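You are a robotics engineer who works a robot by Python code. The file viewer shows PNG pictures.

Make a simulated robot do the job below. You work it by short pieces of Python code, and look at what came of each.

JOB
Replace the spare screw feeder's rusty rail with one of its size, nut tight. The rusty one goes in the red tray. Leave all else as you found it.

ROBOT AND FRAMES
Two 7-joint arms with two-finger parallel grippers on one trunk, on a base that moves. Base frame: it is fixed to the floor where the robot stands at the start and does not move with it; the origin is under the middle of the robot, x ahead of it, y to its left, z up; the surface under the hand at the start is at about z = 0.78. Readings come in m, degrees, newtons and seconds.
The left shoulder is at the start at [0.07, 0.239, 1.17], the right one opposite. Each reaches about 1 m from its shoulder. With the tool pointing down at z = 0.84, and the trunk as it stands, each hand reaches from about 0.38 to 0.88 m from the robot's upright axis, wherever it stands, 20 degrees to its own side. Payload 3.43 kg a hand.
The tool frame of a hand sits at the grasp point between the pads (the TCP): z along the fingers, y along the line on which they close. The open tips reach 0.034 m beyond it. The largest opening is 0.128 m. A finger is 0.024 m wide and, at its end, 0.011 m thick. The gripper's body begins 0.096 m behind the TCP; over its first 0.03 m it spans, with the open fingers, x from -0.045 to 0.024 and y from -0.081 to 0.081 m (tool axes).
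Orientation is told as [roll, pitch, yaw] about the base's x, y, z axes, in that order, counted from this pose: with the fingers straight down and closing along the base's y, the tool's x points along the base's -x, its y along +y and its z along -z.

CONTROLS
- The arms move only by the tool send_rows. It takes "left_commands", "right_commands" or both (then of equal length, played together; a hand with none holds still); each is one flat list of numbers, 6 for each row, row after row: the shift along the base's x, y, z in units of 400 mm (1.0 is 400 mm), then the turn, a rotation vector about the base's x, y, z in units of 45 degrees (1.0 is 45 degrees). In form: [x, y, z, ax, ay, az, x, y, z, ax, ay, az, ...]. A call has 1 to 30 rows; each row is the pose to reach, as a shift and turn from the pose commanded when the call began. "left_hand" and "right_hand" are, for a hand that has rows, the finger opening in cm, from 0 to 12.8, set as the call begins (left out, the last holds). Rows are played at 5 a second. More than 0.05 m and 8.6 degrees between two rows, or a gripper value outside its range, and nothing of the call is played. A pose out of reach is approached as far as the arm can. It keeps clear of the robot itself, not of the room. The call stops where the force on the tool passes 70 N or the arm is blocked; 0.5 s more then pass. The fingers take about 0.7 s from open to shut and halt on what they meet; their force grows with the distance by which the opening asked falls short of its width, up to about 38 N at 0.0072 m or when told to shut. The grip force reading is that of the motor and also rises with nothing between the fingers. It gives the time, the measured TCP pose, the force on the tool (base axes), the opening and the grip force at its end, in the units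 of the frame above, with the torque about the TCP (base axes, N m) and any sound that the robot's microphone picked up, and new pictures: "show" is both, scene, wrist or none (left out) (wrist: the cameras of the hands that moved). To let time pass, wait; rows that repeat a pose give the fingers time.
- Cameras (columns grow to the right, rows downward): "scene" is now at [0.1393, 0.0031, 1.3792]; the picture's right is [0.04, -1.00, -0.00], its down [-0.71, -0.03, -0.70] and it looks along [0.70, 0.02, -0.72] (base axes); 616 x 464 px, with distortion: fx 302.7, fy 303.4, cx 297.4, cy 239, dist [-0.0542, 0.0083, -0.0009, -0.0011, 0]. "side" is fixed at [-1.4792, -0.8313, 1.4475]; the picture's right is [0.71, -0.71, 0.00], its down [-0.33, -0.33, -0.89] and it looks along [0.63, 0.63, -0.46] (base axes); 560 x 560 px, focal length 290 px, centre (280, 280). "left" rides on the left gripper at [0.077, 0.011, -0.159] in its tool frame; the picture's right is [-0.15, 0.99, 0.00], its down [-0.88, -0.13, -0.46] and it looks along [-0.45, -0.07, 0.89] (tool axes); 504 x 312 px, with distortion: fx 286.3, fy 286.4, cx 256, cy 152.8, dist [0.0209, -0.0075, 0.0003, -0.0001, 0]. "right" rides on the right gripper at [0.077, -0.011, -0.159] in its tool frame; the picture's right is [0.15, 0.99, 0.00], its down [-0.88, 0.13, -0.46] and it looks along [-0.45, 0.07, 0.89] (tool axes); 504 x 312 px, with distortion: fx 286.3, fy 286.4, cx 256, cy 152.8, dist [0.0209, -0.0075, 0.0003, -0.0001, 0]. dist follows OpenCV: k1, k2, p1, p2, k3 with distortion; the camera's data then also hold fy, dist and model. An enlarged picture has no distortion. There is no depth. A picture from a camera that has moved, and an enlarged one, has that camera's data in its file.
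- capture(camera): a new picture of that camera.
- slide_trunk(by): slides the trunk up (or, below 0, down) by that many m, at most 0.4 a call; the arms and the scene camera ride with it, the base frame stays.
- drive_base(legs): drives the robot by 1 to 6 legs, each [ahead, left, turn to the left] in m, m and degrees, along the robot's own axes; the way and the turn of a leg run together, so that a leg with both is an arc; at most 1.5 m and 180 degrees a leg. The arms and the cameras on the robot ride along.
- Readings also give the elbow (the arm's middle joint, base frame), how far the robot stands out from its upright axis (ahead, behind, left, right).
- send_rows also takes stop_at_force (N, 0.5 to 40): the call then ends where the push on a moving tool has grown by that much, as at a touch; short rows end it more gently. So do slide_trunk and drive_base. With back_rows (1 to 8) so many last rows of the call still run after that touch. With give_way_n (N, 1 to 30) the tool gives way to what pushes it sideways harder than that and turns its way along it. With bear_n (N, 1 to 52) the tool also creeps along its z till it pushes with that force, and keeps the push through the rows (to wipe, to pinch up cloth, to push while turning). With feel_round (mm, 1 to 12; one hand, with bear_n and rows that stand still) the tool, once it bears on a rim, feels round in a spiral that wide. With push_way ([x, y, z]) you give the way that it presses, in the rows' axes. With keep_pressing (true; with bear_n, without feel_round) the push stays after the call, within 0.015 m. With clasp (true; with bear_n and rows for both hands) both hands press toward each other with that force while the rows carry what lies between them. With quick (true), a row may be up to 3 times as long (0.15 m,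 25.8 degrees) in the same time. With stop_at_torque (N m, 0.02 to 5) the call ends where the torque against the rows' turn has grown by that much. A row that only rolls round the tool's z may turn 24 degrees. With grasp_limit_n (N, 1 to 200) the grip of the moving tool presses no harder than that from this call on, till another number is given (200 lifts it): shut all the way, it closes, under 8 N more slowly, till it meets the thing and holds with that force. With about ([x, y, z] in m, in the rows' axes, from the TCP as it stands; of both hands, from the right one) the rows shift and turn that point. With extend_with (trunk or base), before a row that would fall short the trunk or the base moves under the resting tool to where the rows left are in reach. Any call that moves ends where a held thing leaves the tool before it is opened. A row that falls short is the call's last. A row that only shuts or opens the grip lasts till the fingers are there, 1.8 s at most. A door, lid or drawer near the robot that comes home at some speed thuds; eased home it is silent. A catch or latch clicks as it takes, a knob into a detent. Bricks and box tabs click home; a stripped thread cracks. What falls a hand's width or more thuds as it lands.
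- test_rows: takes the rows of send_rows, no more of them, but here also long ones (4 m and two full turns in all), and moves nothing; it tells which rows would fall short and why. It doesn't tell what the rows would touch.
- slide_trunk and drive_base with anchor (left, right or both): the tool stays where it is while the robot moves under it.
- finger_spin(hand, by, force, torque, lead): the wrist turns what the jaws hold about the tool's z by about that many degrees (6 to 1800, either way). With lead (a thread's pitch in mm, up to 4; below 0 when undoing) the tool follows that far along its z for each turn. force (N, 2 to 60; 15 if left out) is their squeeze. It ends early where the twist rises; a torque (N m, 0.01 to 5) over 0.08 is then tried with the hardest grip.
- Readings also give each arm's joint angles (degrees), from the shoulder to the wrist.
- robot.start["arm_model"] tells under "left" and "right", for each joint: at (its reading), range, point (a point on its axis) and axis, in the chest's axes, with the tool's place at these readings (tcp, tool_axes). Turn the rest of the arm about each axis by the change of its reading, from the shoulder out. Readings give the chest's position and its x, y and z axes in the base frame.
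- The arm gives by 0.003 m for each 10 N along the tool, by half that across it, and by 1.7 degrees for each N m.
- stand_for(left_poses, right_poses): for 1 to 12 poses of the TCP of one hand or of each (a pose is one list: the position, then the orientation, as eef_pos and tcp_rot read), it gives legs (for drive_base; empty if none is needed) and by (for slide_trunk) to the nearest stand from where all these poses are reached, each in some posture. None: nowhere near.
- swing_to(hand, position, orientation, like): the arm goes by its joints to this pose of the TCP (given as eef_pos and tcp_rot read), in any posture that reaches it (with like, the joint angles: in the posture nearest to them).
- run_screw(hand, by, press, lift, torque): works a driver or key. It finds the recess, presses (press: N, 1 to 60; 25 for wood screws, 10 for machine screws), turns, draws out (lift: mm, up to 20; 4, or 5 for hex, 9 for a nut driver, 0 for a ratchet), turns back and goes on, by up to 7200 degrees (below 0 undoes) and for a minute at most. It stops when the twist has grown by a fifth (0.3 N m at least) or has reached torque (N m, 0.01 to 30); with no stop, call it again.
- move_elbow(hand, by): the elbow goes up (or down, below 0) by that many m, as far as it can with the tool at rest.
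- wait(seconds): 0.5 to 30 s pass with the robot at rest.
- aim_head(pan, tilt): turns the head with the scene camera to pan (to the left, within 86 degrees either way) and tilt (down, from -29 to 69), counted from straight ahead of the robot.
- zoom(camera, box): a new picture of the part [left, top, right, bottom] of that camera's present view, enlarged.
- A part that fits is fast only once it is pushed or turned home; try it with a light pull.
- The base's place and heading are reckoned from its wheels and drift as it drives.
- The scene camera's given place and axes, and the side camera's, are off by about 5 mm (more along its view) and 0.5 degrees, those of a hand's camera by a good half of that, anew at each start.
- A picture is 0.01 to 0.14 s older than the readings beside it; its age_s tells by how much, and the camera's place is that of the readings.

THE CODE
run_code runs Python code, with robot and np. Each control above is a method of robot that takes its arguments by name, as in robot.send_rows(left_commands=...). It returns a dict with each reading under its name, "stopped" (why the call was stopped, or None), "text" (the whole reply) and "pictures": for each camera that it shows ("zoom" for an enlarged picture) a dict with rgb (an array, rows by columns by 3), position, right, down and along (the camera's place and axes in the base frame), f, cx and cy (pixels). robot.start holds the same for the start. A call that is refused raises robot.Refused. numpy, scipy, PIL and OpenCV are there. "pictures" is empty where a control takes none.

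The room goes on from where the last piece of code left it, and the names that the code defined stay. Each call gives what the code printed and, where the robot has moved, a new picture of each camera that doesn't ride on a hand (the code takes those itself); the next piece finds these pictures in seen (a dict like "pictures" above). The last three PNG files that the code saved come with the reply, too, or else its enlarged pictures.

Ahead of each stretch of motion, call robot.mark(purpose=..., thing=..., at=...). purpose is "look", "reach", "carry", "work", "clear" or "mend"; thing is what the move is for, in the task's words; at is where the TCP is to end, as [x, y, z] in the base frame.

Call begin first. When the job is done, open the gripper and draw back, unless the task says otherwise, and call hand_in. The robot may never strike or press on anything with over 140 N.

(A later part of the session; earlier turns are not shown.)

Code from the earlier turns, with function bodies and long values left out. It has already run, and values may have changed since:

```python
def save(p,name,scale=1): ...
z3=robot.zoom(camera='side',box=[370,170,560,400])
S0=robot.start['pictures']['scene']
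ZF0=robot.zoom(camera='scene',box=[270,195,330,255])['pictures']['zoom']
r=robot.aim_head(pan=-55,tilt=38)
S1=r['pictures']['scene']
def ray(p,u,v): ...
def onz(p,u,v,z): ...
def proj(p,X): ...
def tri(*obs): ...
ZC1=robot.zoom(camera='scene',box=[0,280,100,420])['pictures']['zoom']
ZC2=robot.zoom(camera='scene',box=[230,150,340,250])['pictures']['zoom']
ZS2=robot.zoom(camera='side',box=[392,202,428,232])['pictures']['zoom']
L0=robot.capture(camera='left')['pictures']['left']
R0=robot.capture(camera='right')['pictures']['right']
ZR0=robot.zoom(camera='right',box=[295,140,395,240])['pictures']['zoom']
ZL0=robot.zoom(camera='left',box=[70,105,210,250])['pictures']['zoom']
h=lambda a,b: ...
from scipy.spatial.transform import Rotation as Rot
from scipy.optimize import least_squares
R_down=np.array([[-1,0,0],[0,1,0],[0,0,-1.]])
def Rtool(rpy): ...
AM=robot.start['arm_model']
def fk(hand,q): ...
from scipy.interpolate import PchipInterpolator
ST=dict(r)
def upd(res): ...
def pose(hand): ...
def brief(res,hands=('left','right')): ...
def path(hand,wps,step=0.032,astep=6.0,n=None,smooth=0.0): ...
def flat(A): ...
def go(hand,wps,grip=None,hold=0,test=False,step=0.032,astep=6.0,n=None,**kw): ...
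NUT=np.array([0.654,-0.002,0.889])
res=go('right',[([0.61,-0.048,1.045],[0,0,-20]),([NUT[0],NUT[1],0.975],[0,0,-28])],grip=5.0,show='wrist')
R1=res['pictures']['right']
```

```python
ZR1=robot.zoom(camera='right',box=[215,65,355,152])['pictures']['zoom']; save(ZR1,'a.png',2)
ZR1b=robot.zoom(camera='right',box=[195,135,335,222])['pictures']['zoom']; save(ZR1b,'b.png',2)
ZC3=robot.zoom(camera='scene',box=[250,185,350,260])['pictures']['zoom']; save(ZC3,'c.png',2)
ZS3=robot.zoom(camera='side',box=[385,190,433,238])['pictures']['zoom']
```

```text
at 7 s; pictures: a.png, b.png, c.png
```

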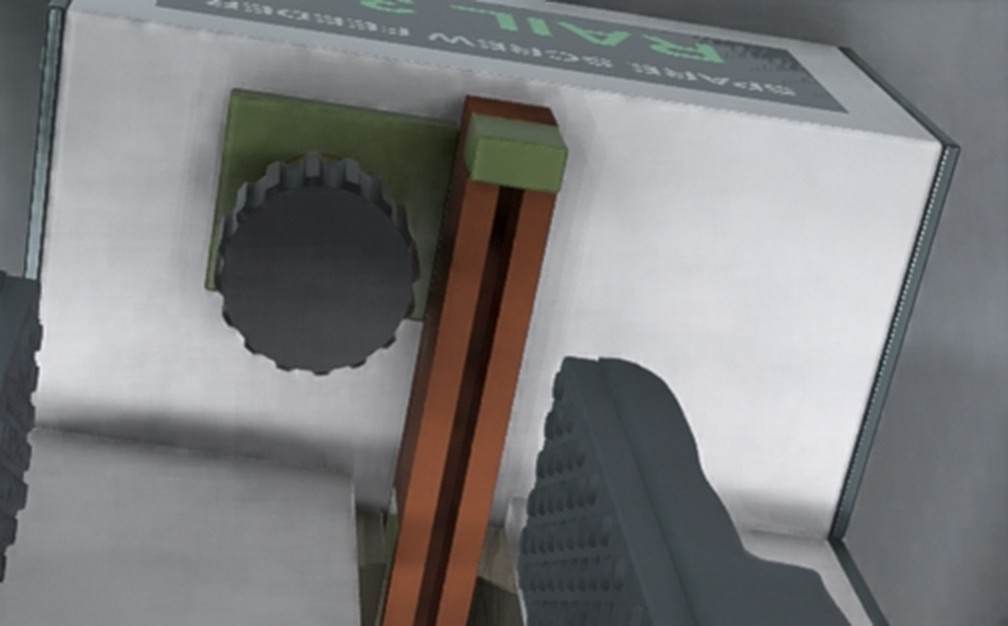

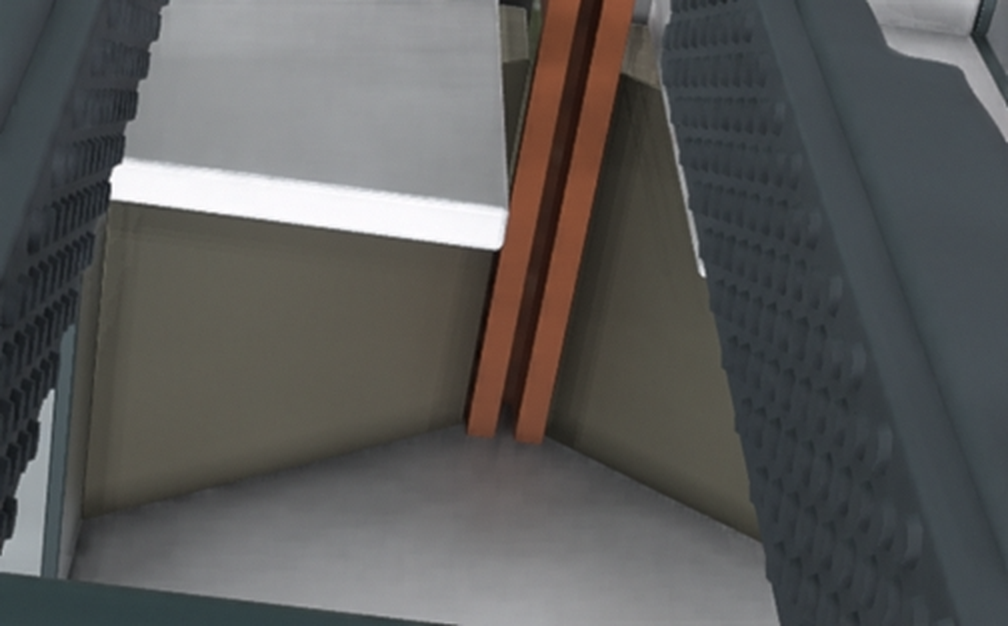

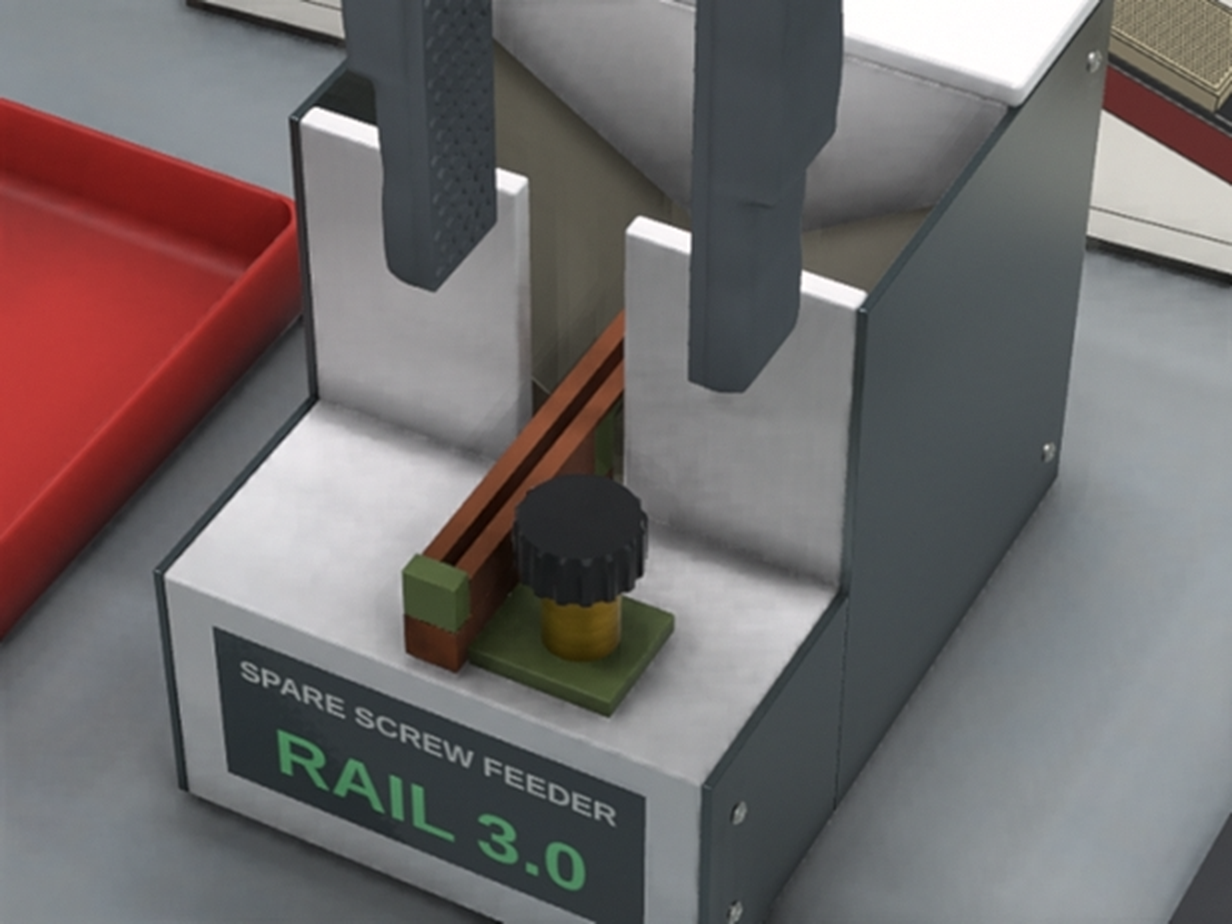

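```python
CAMS=['scene','side','left','right']
def corr(p,c):
    """apply 6-dof mount correction c (m, rad in camera axes)"""
    B=np.stack([p['right'],p['down'],p['along']],1); U,_,Vt=np.linalg.svd(B);B=U@Vt
    B2=B@Rot.from_rotvec(c[3:]).as_matrix()
    q={k:v for k,v in p.items()}
    q.update(position=np.array(p['position'])+B@c[:3],right=B2[:,0],down=B2[:,1],along=B2[:,2]);return q
def toolpose_from_cam(p,hand):
    pass
OBS=[] # (cam,pic,name,u,v,sig_px)
FOBS=[] # (cam,pic,(pos,R,width),sx,sy,u,v,sig)
def ob(cam,p,d,sc=2,sig=1.2):
    for n,(u,v) in d.items(): OBS.append((cam,p,n,(u+0.5)/sc-0.5,(v+0.5)/sc-0.5,sig))
def fob(cam,p,tp,d,sc=2,sig=2):
    for (sx,sy),(u,v) in d.items(): FOBS.append((cam,p,tp,sx,sy,(u+0.5)/sc-0.5,(v+0.5)/sc-0.5,sig))
def tp(res,hand): return (np.array(res[hand+'_eef_pos']),Rtool(res[hand+'_tcp_rot']),res[hand+'_width'])
ob('scene',ZC3,dict(nut=(581,519),tabFR=(610,702),tabBR=(675,616),sFL=(403,569),sFR=(457,586),sBR=(471,571),sBL=(416,554),rbL=(406,653),rbR=(458,671),FL=(156,572),FR=(711,786),HRb=(848,594),HRt=(866,312),HLb=(311,398),HLt=(292,118),slotR=(627,230),FRbot=None or (0,0)))
OBS.pop()
ob('right',ZR1,dict(nut=(317,280),tabFR=(231,98),tabBR=(206,288),sFR=(478,139),sFL=(567,148),sBL=(559,192),sBR=(470,181),rbR=(468,96),rbL=(552,107),FL=(959,148),FR=(50,7),HLb=(843,540)),sig=1.5)
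ob('right',ZR1b,dict(slotR=(507,210),endR=(467,434),endL=(542,444)),sig=1.5)
ob('right',ZR0,dict(nut=(531,333),FR=(439,123),HRb=(286,284),HRt=(332,457),tabFR=(498,203),tabBR=(425,271),slotR=(490,557),HLb=(611,502)),sig=1.5)
ob('left',ZL0,dict(FR=(351,102),HRb=(331,250),HRt=(216,361),HLb=(669,350),FL=(710,210),HLt=(616,471),tabFR=(415,151)),sig=1.5)
ob('scene',ZF0,dict(nut=(354,234),tabFR=(370,352),tabBR=(411,297),FR=(431,404),FL=(87,263),HRt=(540,106),HRb=(521,287),slotR=(388,57),endL=(432,48),endR=(466,58)),sc=1,sig=1.5)
ob('side',ZS2,dict(nut=(254,236),FR=(253,342),FL=(87,270),HRt=(403,172),HRb=(367,327),HLt=(222,109),slotR=(326,148)),sc=1,sig=2.5)
TR1=tp(res,'right');TR0=tp(r,'right');TL0=tp(r,'left')
fob('scene',ZC3,TR1,{(1,1):(434,289),(-1,1):(497,221),(1,-1):(689,383)},sig=2)
fob('right',ZR1,TR1,{(1,1):(565,356),(1,-1):(39,278)},sig=3)
fob('right',R0,TR0,{(1,-1):(328,191),(1,1):(694,245),(-1,-1):(327,252)},sig=1.2)
fob('left',L0,TL0,{(1,1):(687,201),(-1,1):(688,258)},sig=1.2)
fob('left',ZL0,TL0,{(1,-1):(585,90),(-1,-1):(625,213)},sig=2)
def BA(verbose=True):
    names=sorted({o[2] for o in OBS})
    X0=[]
    for n in names:
        oo=[(o[1],o[3],o[4]) for o in OBS if o[2]==n]
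        X0.append(tri(*oo)[0] if len(oo)>1 else onz(*oo[0],0.87))
    x0=np.r_[np.zeros(24),0.011,0.034,0.0,np.ravel(X0)]
    sg=np.r_[[.004,.004,.007]+[np.radians(.45)]*3,[.004,.004,.007]+[np.radians(.45)]*3,[.0025,.0025,.004]+[np.radians(.27)]*3,[.0025,.0025,.004]+[np.radians(.27)]*3]
    def f(x,lab=False):
        C={c:x[6*i:6*i+6] for i,c in enumerate(CAMS)};X=x[27:].reshape(-1,3);out=[];cache={}
        def cp(cam,p):
            if id(p) not in cache: cache[id(p)]=corr(p,C[cam])
            return cache[id(p)]
        for cam,p,n,u,v,s in OBS: out+=list((proj(cp(cam,p),X[names.index(n)])-[u,v])/s)
        for cam,p,(t,R,w),sx,sy,u,v,s in FOBS: out+=list((proj(cp(cam,p),t+R@[sx*x[24],sy*(w/2+x[26]),x[25]])-[u,v])/s)
        return np.r_[out,x[:24]/sg,(x[24]-.0115)/.001,(x[25]-.034)/.0007,x[26]/.0007]
    s=least_squares(f,x0,x_scale=0.001,loss='soft_l1',f_scale=1.5)
    C={c:s.x[6*i:6*i+6] for i,c in enumerate(CAMS)};X=dict(zip(names,s.x[27:].reshape(-1,3)))
    cov=np.linalg.pinv(s.jac.T@s.jac);sd=np.sqrt(np.diag(cov))[27:].reshape(-1,3)
    if verbose:
        for c in CAMS: print(c,C[c][:3]*1000,np.degrees(C[c][3:]))
        print('finger',s.x[24:27])
        for n,d in zip(names,sd): print(n,X[n],d*1000)
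        rr=f(s.x)
        for i,o in enumerate(OBS+FOBS):
            e=rr[2*i:2*i+2]
            if np.linalg.norm(e)>2: print('res',o[0],o[2] if i<len(OBS) else o[3:5],e)
    return C,X
C,X=BA()
```

```text
scene [1.739  6.2746 0.1577] [-0.1008  0.0422  0.08  ]
side [-0.262  -0.0961 -0.2317] [-0.1718 -0.2828 -0.115 ]
left [ 2.6836 -1.4611  0.7441] [-0.1992 -0.0216 -0.0125]
right [1.0403 3.9103 2.5578] [-0.03   -0.3139 -0.0378]
finger [0.0115 0.0339 0.0008]
FL [0.679  0.0851 0.8488] [0.8931 0.5367 1.5572]
FR [ 0.6182 -0.0261  0.8504] [0.7059 0.5084 1.3251]
HLb [0.7324 0.0561 0.8491] [1.1177 0.5391 1.8562]
HLt [0.732  0.056  0.9232] [1.5524 0.5874 1.6302]
HRb [ 0.6711 -0.055   0.8505] [1.1865 0.5856 1.6069]
HRt [ 0.6717 -0.0553  0.924 ] [1.0145 0.5153 1.338 ]
endL [ 0.7657 -0.0271  0.8713] [2.0082 0.6945 2.6468]
endR [ 0.7601 -0.038   0.8714] [1.8111 0.6999 2.4864]
nut [ 0.6555 -0.0014  0.8861] [0.7358 0.4229 1.3209]
rbL [0.6538 0.0334 0.8511] [0.8497 0.5158 1.6602]
rbR [0.6484 0.023  0.8515] [0.8265 0.5112 1.6248]
sBL [0.6589 0.0306 0.8733] [0.8475 0.4838 1.5928]
sBR [0.6535 0.0201 0.8739] [0.8177 0.4729 1.5558]
sFL [0.6535 0.0331 0.8745] [0.8249 0.4786 1.566 ]
sFR [0.6485 0.0227 0.8747] [0.8016 0.474  1.535 ]
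slotR [ 0.6964 -0.0103  0.9228] [0.8567 0.4115 1.3519]
tabBR [ 0.6606 -0.0199  0.8546] [0.781  0.4906 1.4611]
tabFR [ 0.6369 -0.007   0.8544] [0.7286 0.4784 1.3971]
at 7 s; pictures: none, as the robot has not moved
```

```python
NUT=X['nut'].copy()
res=go('right',[([NUT[0],NUT[1],0.9115],[0,0,-28.6])],grip=3.5,step=0.015,hold=1,stop_at_force=8)
brief(res,['right'])
TR2=tp(res,'right')
ZR2=robot.zoom(camera='right',box=[190,80,330,167])['pictures']['zoom']; save(ZR2,'a.png',2)
ZC4=robot.zoom(camera='scene',box=[250,185,350,260])['pictures']['zoom']; save(ZC4,'b.png',2)
ZS4=robot.zoom(camera='side',box=[392,198,428,234])['pictures']['zoom']; save(ZS4,'c.png',1.5)
```

```text
t 10.3 stopped: None
right eef_pos=[0.6541, 0.0013, 0.9122] tcp_rot=[-0.2, 0.0, -28.2] ft_force=[-0.2, 0.0, 0.2] ft_torque=[0.03, 0.0, -0.02] width=0.0348 grasp_force=0.1 joint angles=[90.1, 12.6, -92.9, 80.9, -89.7, 87.3, -83.4] elbow=[0.4914, -0.3017, 1.1671]
  | right joints allow a turn about the tool's z of: [250.0, -80.0]
  | robot x, y, heading: [0.0008, -0.0017, 0.1]
at 10 s; pictures: scene, side, a.png, b.png, c.png
```

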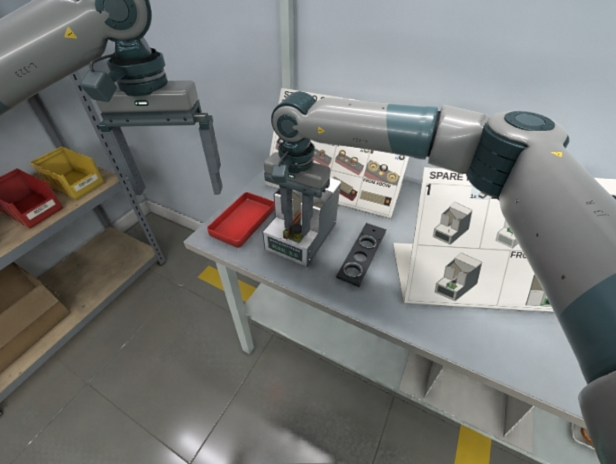

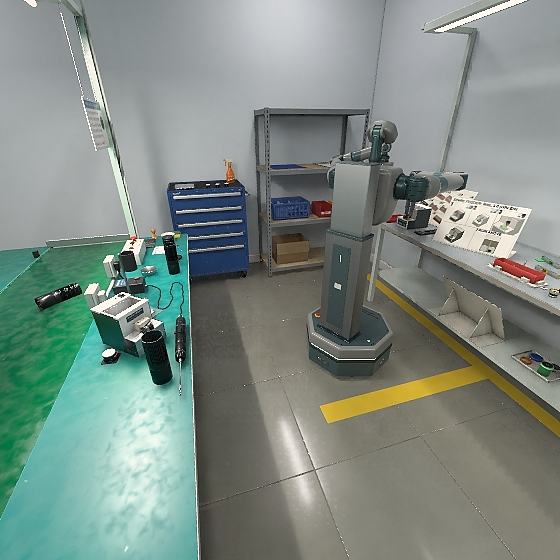

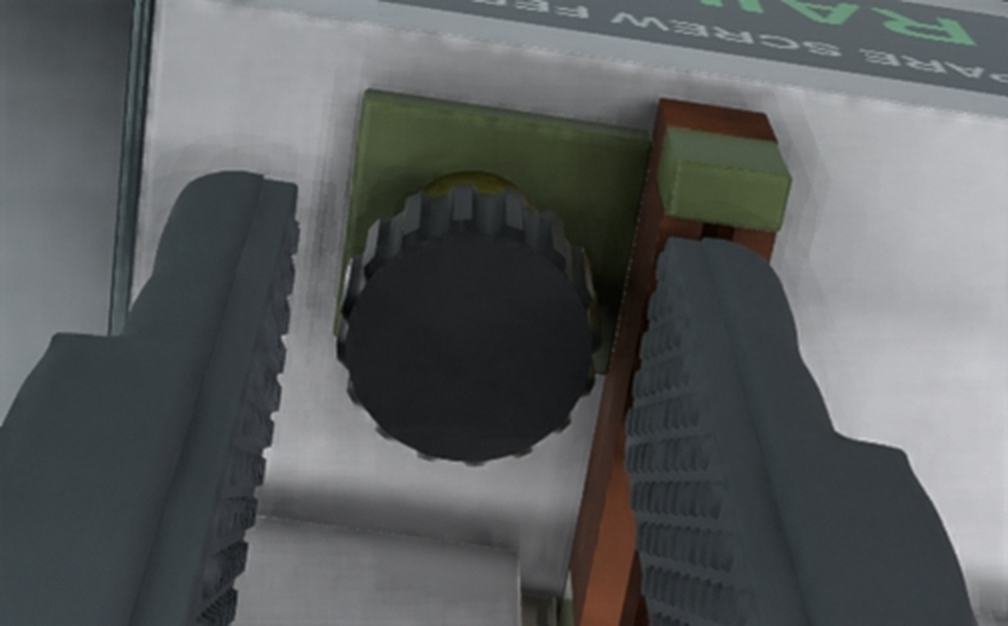

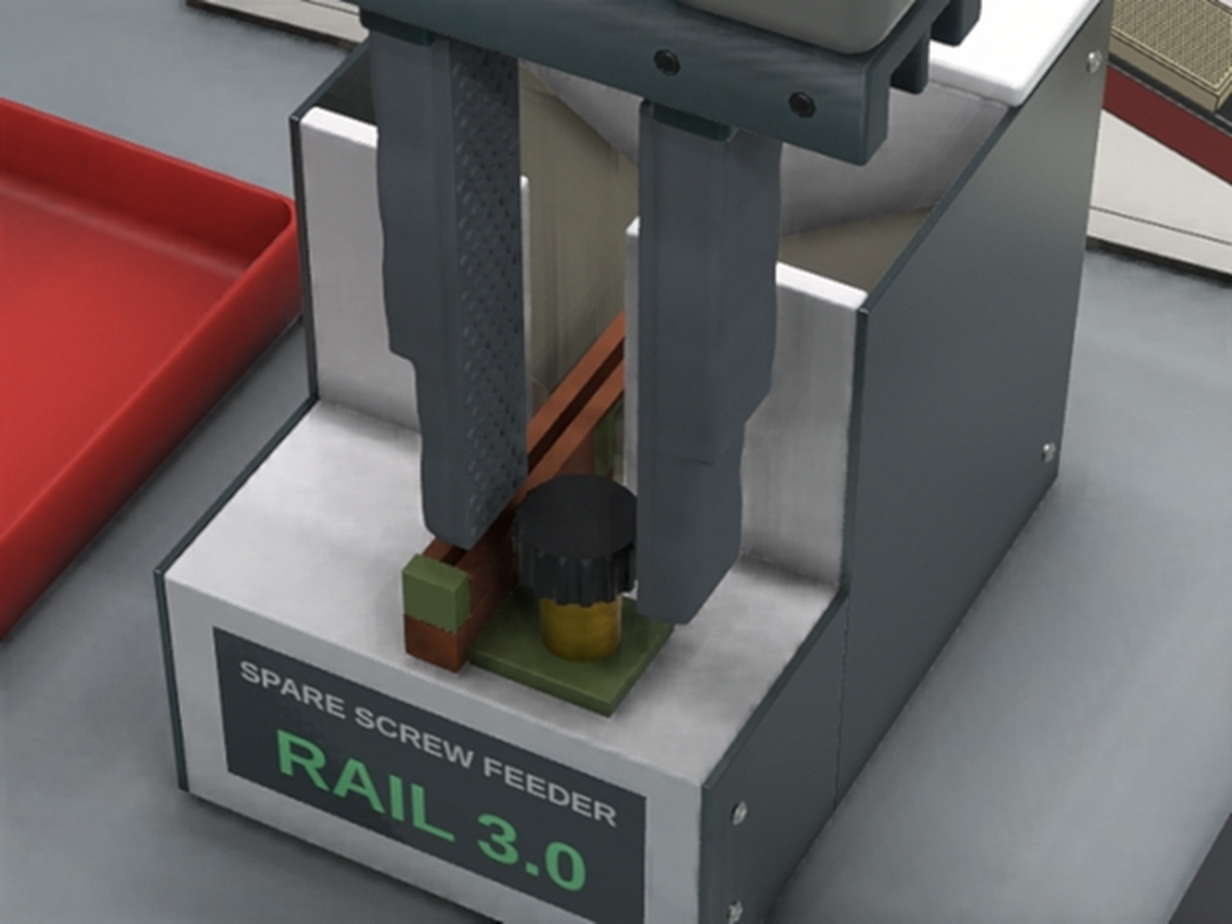

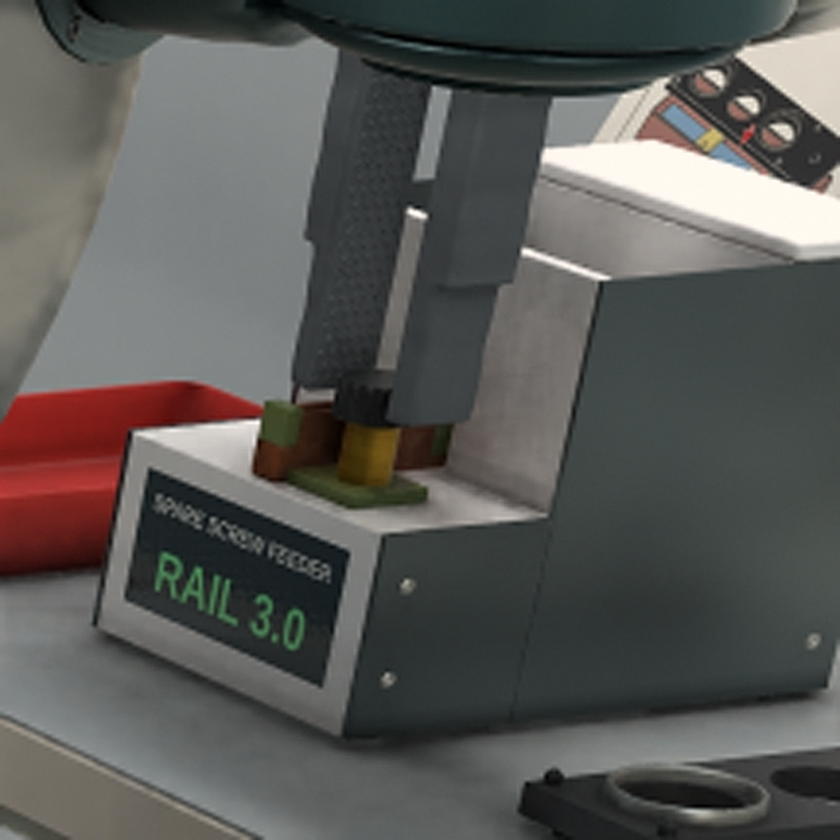

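```python
ob('right',ZR2,dict(nut=(469,347),tabFR=(363,98),sFR=(679,162),sFL=(791,180),sBL=(779,230),sBR=(667,215),rbR=(660,99),rbL=(766,113)),sig=1.5)
fob('right',ZR2,TR2,{(1,1):(667,237),(1,-1):(297,183)},sig=3)
fob('scene',ZC4,TR2,{(1,1):(469,549),(1,-1):(638,613),(-1,1):(527,481)},sig=2)
C,X=BA()
print('nut in tool',TR2[1].T@(X['nut']-TR2[0]))
cz=corr(ZR2,C['right'])
for z in (0.884,0.886,0.888): print(z,TR2[1].T@(onz(cz,234.3,173.3,z)-TR2[0]), np.linalg.norm(onz(cz,346/2,340/2,z)-onz(cz,592/2,355/2,z)))
```

```text
scene [ 1.3388  4.3737 -7.888 ] [-0.3841 -0.0633  0.7972]
side [-0.6156  0.4346 -1.7049] [-0.0426 -0.3999  0.2311]
left [ 1.4082 -0.7948 -0.5679] [-0.022   0.3433  0.1726]
right [ 0.0666  8.6515 -0.5212] [ 1.0436 -0.0637  0.7209]
finger [0.0113 0.0341 0.0013]
FL [0.6795 0.0877 0.8476] [0.8955 0.5284 1.4365]
FR [ 0.6166 -0.0245  0.8489] [0.6555 0.4368 1.1958]
HLb [0.7335 0.0579 0.8469] [1.1381 0.5484 1.7646]
HLt [0.7322 0.0571 0.9228] [1.6557 0.5939 1.6065]
HRb [ 0.6697 -0.0541  0.8485] [1.2306 0.5289 1.5999]
HRt [ 0.6711 -0.0551  0.9223] [1.0257 0.5145 1.2909]
endL [ 0.7669 -0.0273  0.8681] [2.0071 0.6994 2.6093]
endR [ 0.7609 -0.0383  0.8684] [1.7015 0.6415 2.3697]
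nut [ 0.6549 -0.0001  0.8846] [0.6686 0.3558 1.1924]
rbL [0.653  0.0357 0.8499] [0.7553 0.4208 1.5212]
rbR [0.6473 0.0252 0.8504] [0.7294 0.4085 1.4867]
sBL [0.6586 0.0324 0.872 ] [0.8011 0.4019 1.4983]
sBR [0.6529 0.022  0.8726] [0.7935 0.3981 1.4733]
sFL [0.6535 0.035  0.873 ] [0.7185 0.4037 1.4334]
sFR [0.6478 0.0247 0.8735] [0.805  0.412  1.4673]
slotR [ 0.6972 -0.0101  0.9211] [0.9759 0.4337 1.3127]
tabBR [ 0.6597 -0.0186  0.8526] [0.7727 0.428  1.3478]
tabFR [ 0.6353 -0.0053  0.8531] [0.6735 0.3921 1.2833]
res right slotR [ 1.0396 -1.7912]
res right HLb [0.4281 1.9909]
res left FL [0.8164 2.2825]
res scene HRt [-1.5807  1.433 ]
res scene (1, -1) [ 1.8675 -1.7427]
res right (1, 1) [-1.9337 -2.1154]
res right (1, 1) [ 2.1233 -0.7371]
res scene (-1, 1) [-2.1285 -0.0225]
nut in tool [-0.0013 -0.0008  0.0276]
0.884 [-0.0013 -0.0007  0.0282] 0.024354124326562764
0.886 [-0.0005 -0.0008  0.0262] 0.024098568488098132
0.888 [ 0.0002 -0.0009  0.0242] 0.023843012649633507
at 10 s; pictures: none, as the robot has not moved
```

```python
res=upd(robot.send_rows(right_commands=flat([[0,0,-0.002/0.4,0,0,0]]),right_hand=3.1))
brief(res,['right'])
robot.mark(purpose='work',thing='nut on the spare feeder (unscrew)',at=[0.655,0.0,0.92])
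res=upd(robot.finger_spin(hand='right',by=-720,force=20,torque=0.8,lead=-1.0))
brief(res,['right'])
TR3=tp(res,'right')
ZR3=robot.zoom(camera='right',box=[190,80,330,167])['pictures']['zoom']; save(ZR3,'a.png',2)
ZC5=robot.zoom(camera='scene',box=[250,185,350,260])['pictures']['zoom']; save(ZC5,'b.png',2)
```

```text
t 11.0 stopped: None
right eef_pos=[0.6549, 0.0014, 0.9097] tcp_rot=[-0.4, 0.0, -28.1] ft_force=[-0.4, 0.7, -0.3] ft_torque=[-0.02, -0.02, 0.04] width=0.0311 grasp_force=0.1 joint angles=[89.9, 12.5, -93.0, 80.9, -89.8, 87.2, -83.4] elbow=[0.4947, -0.3017, 1.1624]
  | right joints allow a turn about the tool's z of: [250.0, -80.0]
  | robot x, y, heading: [0.0008, -0.0017, 0.1]
t 64.7 stopped: None
right eef_pos=[0.6553, -0.0015, 0.9124] tcp_rot=[0.8, 0.4, -28.3] ft_force=[0.0, 0.6, 0.5] ft_torque=[-0.02, 0.01, 0.01] width=0.0388 grasp_force=0.1 joint angles=[87.5, 13.2, -88.8, 81.6, -92.5, 89.3, -83.4] elbow=[0.4949, -0.3052, 1.1518]
  | robot x, y, heading: [0.0008, -0.0017, 0.1]
  | fingers rolled: -720.0
  | strokes: 5
at 65 s; pictures: scene, side, a.png, b.png
```

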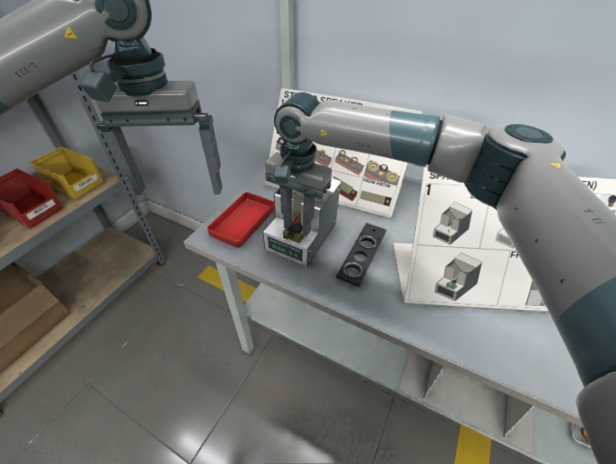

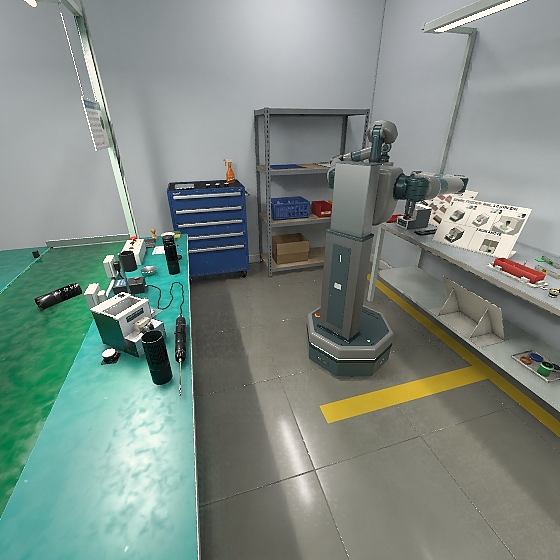

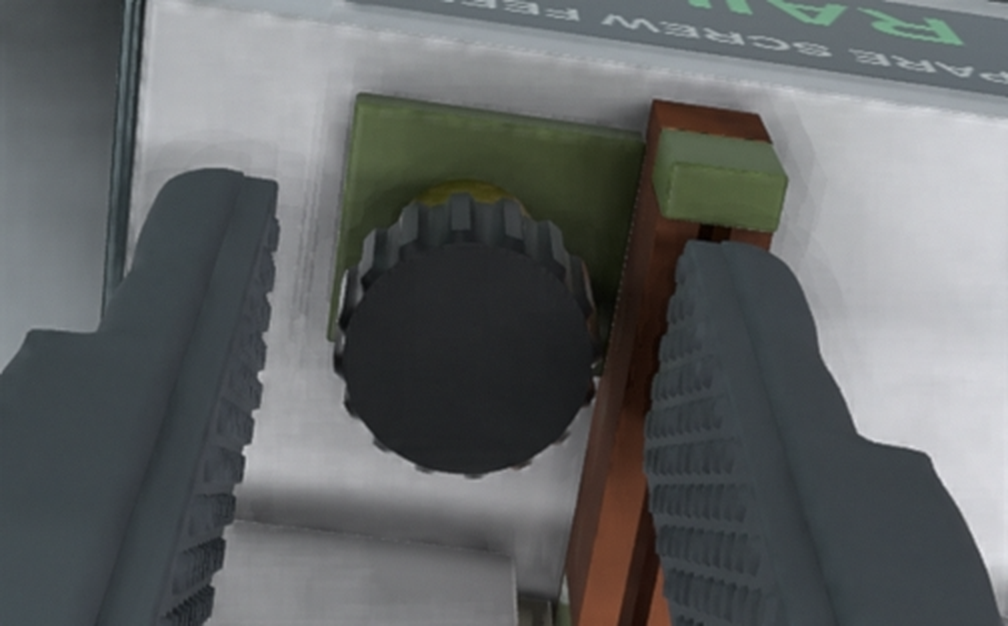

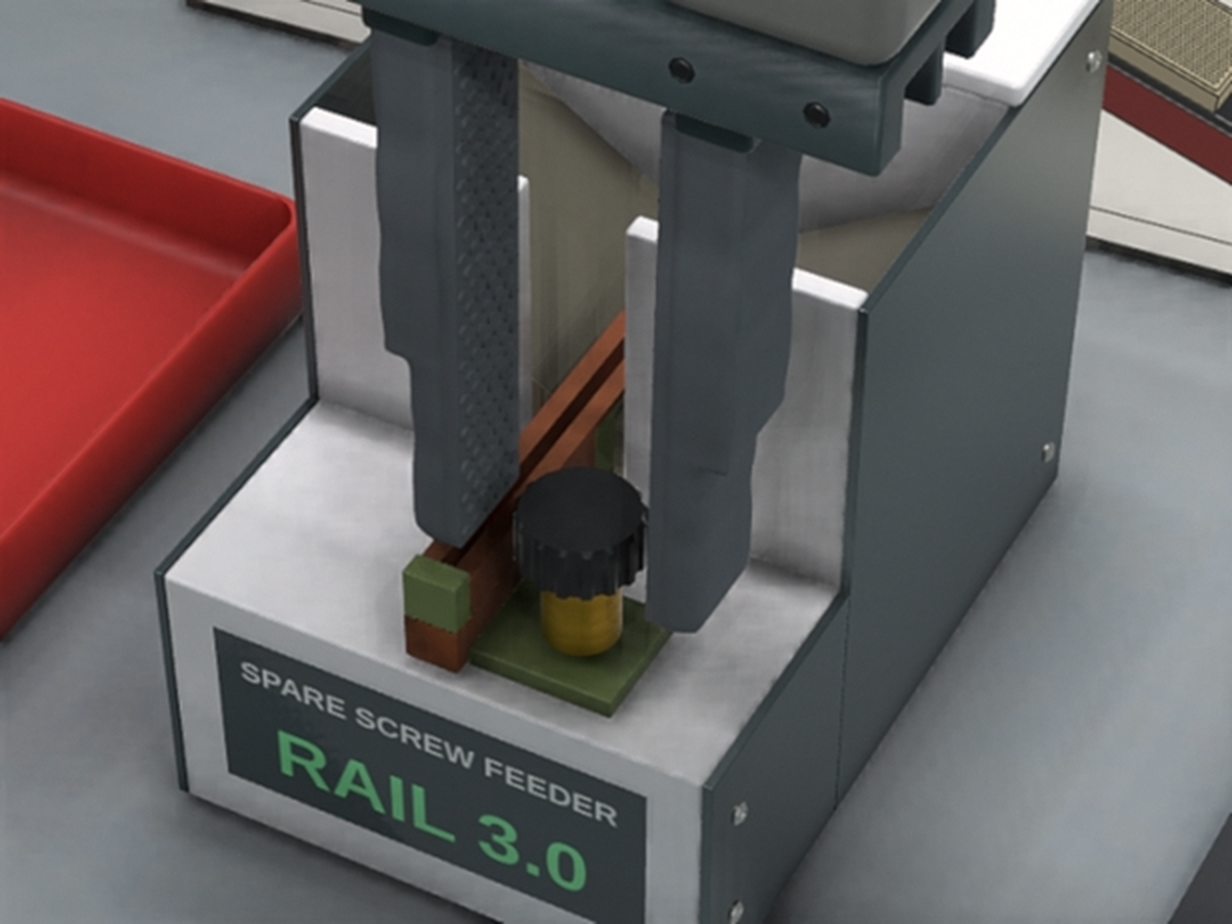

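```python
res=upd(robot.finger_spin(hand='right',by=-1800,force=20,torque=0.8,lead=-1.0))
brief(res,['right'])
TR4=tp(res,'right')
ZR4=robot.zoom(camera='right',box=[190,80,330,167])['pictures']['zoom']; save(ZR4,'a.png',2)
ZC6=robot.zoom(camera='scene',box=[250,185,350,260])['pictures']['zoom']; save(ZC6,'b.png',2)
```

```text
t 118.6 stopped: it has come off its thread and is still held
right eef_pos=[0.6546, -0.0017, 0.9166] tcp_rot=[0.7, 0.3, 31.4] ft_force=[-0.1, 0.0, -0.2] ft_torque=[0.01, 0.0, 0.01] width=0.0248 grasp_force=18.1 joint angles=[87.8, 12.9, -88.2, 80.8, -91.9, 90.6, -143.6] elbow=[0.4931, -0.3013, 1.1522]
  | robot x, y, heading: [0.0008, -0.0017, 0.1]
  | fingers rolled: -780.0
  | strokes: 5
  | stopped: it has come off its thread and is still held
at 119 s; pictures: scene, side, a.png, b.png
```

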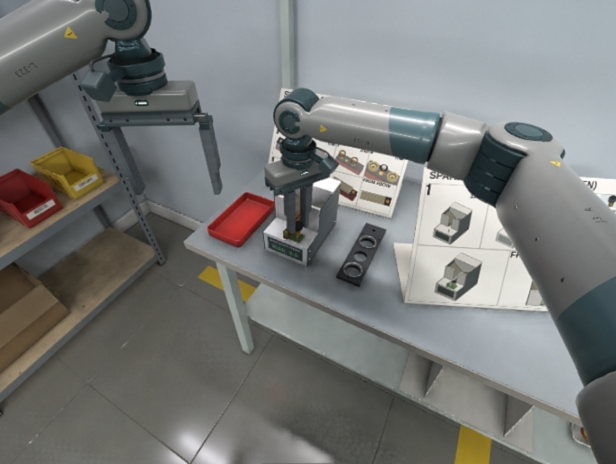

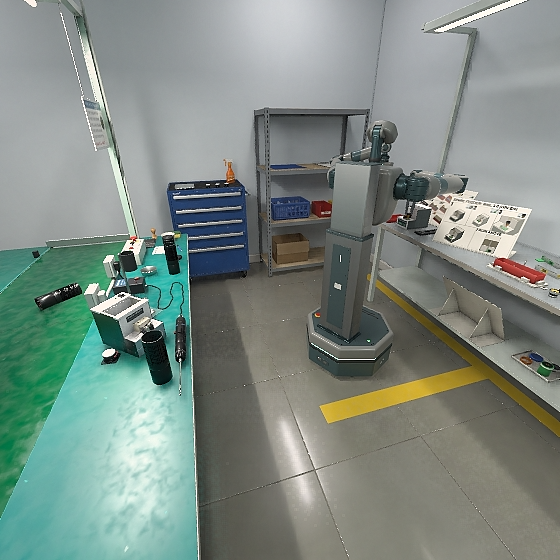

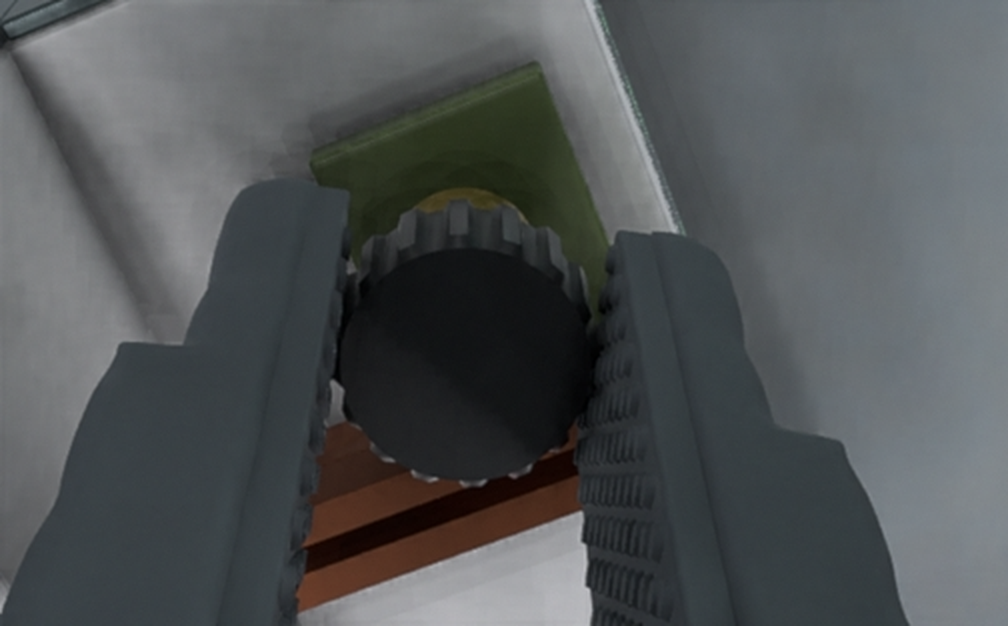

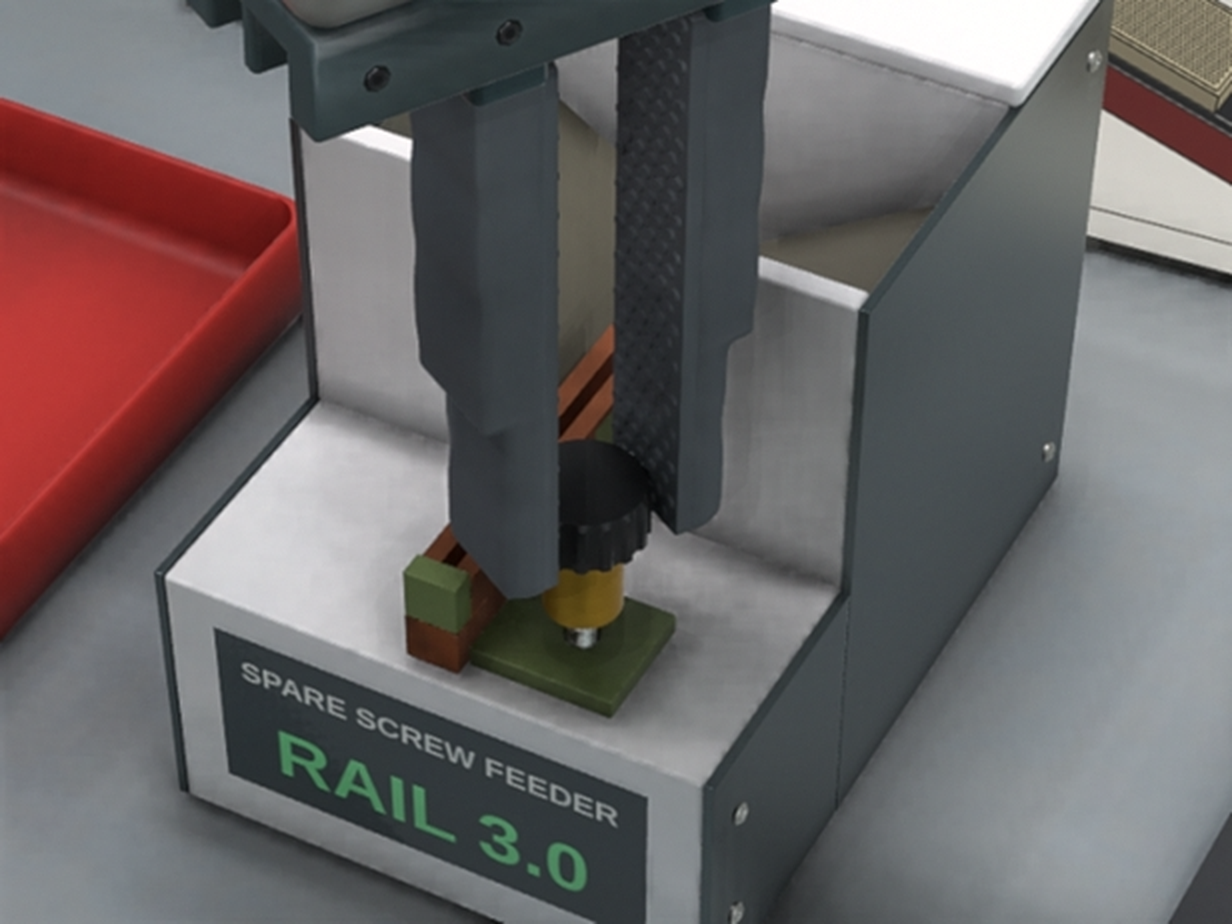

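```python
OFFPOSE=tp(res,'right')
robot.mark(purpose='carry',thing='nut (off the stud, kept in hand)',at=[0.47,-0.19,1.03])
p,Rr=pose('right')
res=go('right',[(p+[0,0,0.03],None)],step=0.008,stop_at_force=8)
brief(res,['right'])
if res['stopped'] is None:
    ZC7=robot.zoom(camera='scene',box=[250,185,350,260])['pictures']['zoom']; save(ZC7,'a.png',2)
    ZS7=robot.zoom(camera='side',box=[392,198,428,234])['pictures']['zoom']; save(ZS7,'b.png',1.5)
    TR7=tp(res,'right')
    ZR7=robot.zoom(camera='right',box=[190,60,330,147])['pictures']['zoom']; save(ZR7,'c.png',2)
```

```text
t 120.5 stopped: None
right eef_pos=[0.6553, -0.001, 0.9475] tcp_rot=[0.7, 0.3, 31.4] ft_force=[-0.3, 0.6, 0.7] ft_torque=[0.0, 0.04, 0.03] width=0.0246 grasp_force=36.8 joint angles=[89.9, 12.9, -87.0, 80.8, -90.0, 92.6, -143.5] elbow=[0.4929, -0.3026, 1.1676]
  | right joints allow a turn about the tool's z of: [310.0, -20.0]
  | robot x, y, heading: [0.0008, -0.0017, 0.1]
at 121 s; pictures: scene, side, a.png, b.png, c.png
```

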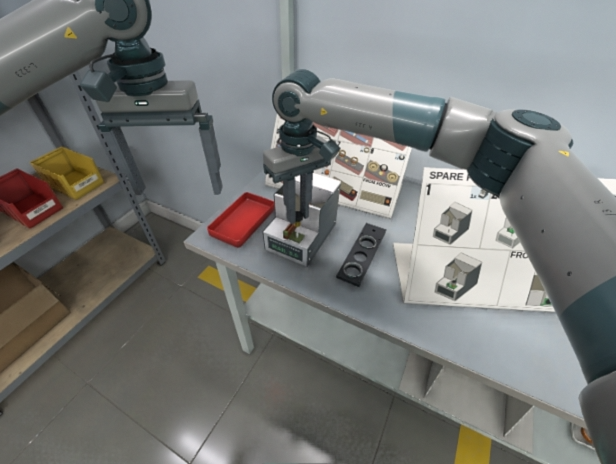

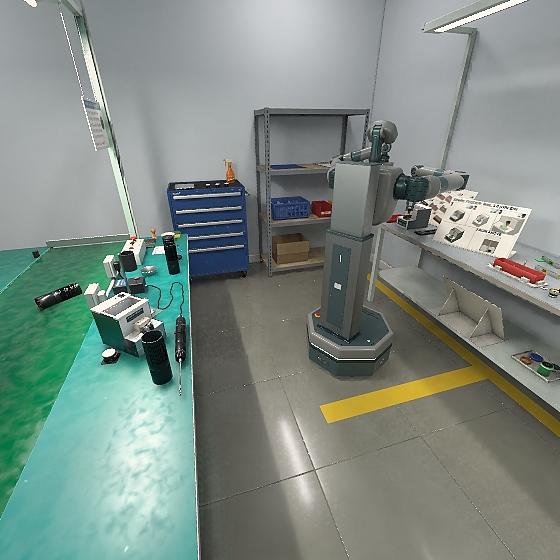

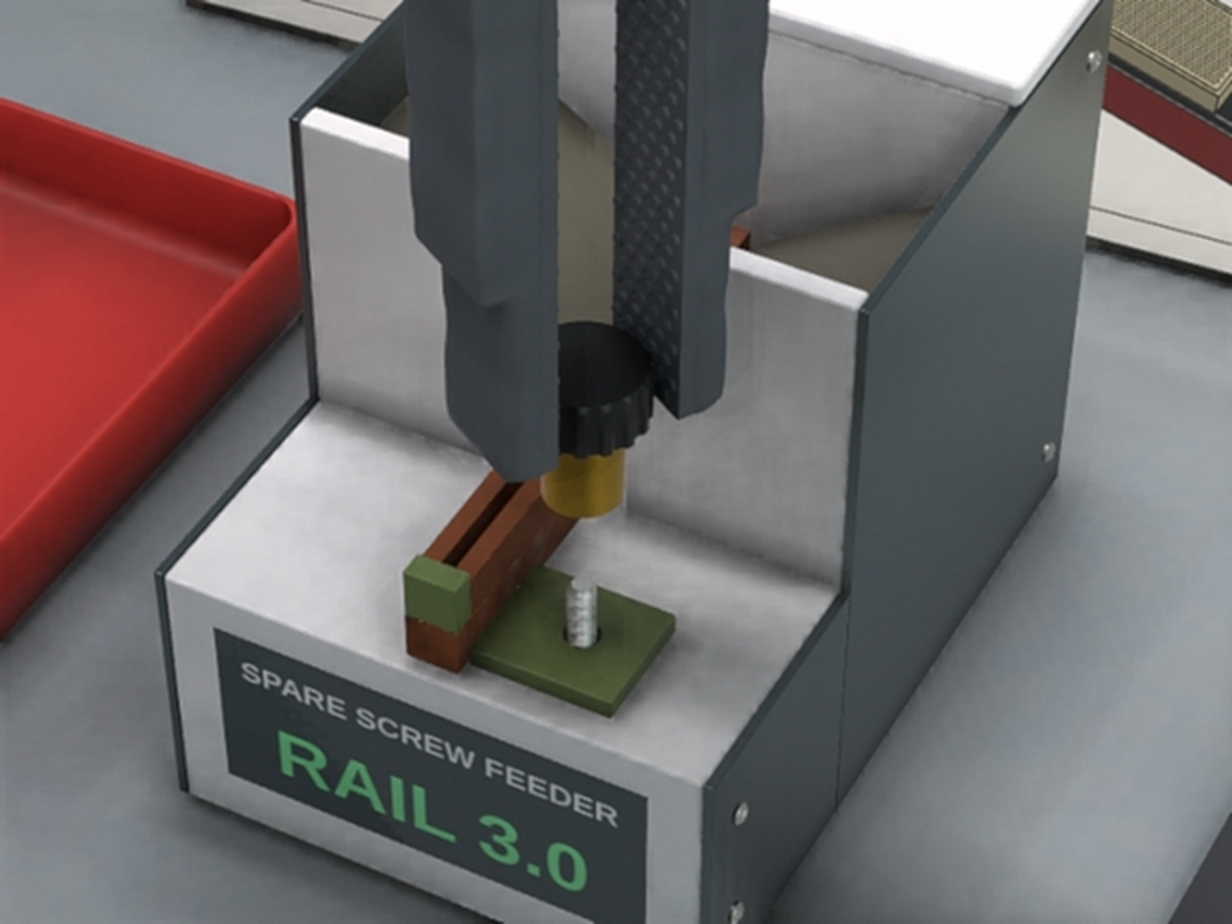

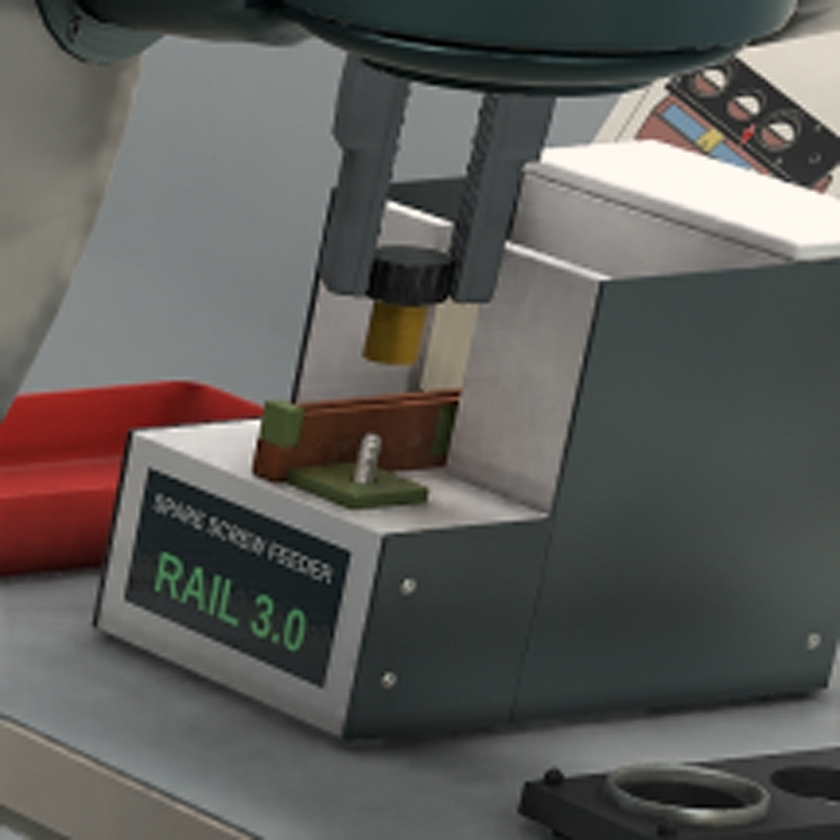

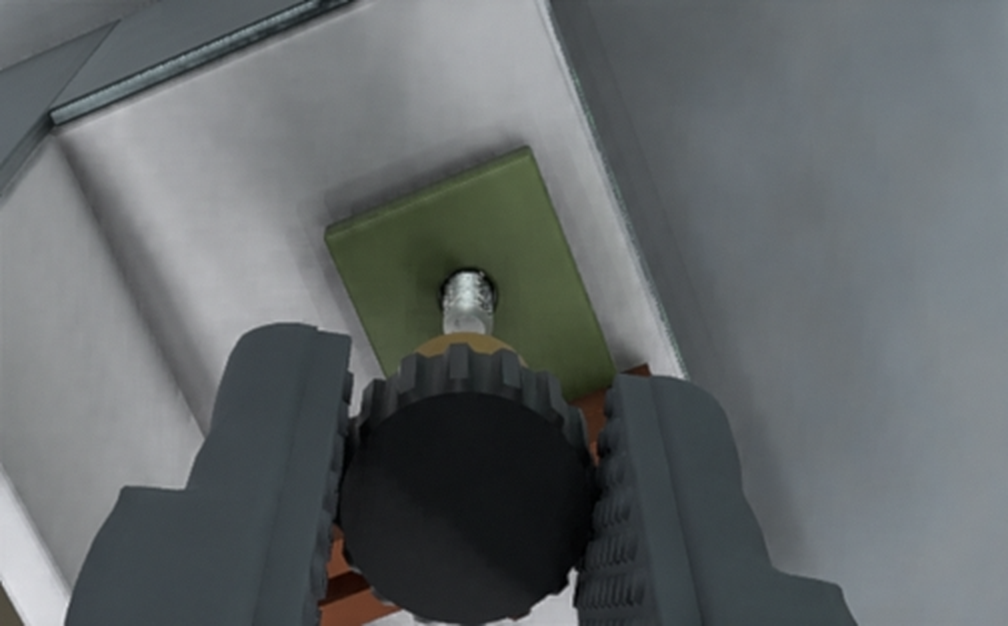

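```python
YAW=-28.6
U=np.array([np.cos(np.radians(YAW)),np.sin(np.radians(YAW)),0]);V=np.array([-U[1],U[0],0]);Zv=np.array([0,0,1.])
F0=np.array([0.6484,0.0306,0.8495])
FF=lambda u,v,z:F0+u*U+v*V+z*Zv
toF=lambda p:np.array([(p-F0)@U,(p-F0)@V,(p-F0)[2]])
for n in('nut','rbL','rbR','endL','endR','slotR','HRt','tabFR','tabBR','sBL'): print(n,toF(X[n]))
c7=corr(ZC7,C['scene']); print('lid corner',toF(onz(c7,1015/2,105/2,0.924)),toF(onz(c7,1015/2,90/2,0.928)))
def go2(lw,rw,n,nl=None,nr=None,dl=0,dr=0,test=False,**kw):
    def pad(A,d): 
        A=np.vstack([np.zeros((d,6)),A]); return np.vstack([A]+[A[-1:]]*(n-len(A)))
    a=dict(left_commands=flat(pad(path('left',lw,n=nl or n-dl),dl)),right_commands=flat(pad(path('right',rw,n=nr or n-dr),dr)))
    if test: return robot.test_rows(**a)['text']
    return upd(robot.send_rows(**a,**kw))
PRE=FF(0.043,0,0.135)
lw=[([0.60,0.16,1.075],[0,0,70]),(PRE+[-0.012,0.02,0.03],[0,0,135]),(PRE,[0,0,180+YAW])]
rw=[([0.63,-0.02,0.985],[0,0,31]),([0.47,-0.19,1.04],[0,0,25])]
print(go2(lw,rw,26,nr=13,test=True))
A=path('left',lw,n=26);print(np.abs(np.diff(A[:,5])).max()*45)
```

```text
nut [ 0.0204 -0.0239  0.0351]
rbL [0.0017 0.0067 0.0004]
rbR [ 0.0017 -0.0053  0.0009]
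endL [0.1318 0.0059 0.0186]
endR [ 0.1317 -0.0066  0.0189]
slotR [ 0.0623 -0.0124  0.0716]
HRt [ 0.061  -0.0643  0.0728]
tabFR [ 0.0057 -0.0378  0.0036]
tabBR [ 0.0335 -0.0378  0.0031]
sBL [0.008  0.0065 0.0225]
lid corner [ 0.1302 -0.0644  0.0745] [ 0.1297 -0.0643  0.0785]
every row is in reach
7.460559358153986
at 121 s; pictures: scene, side
```

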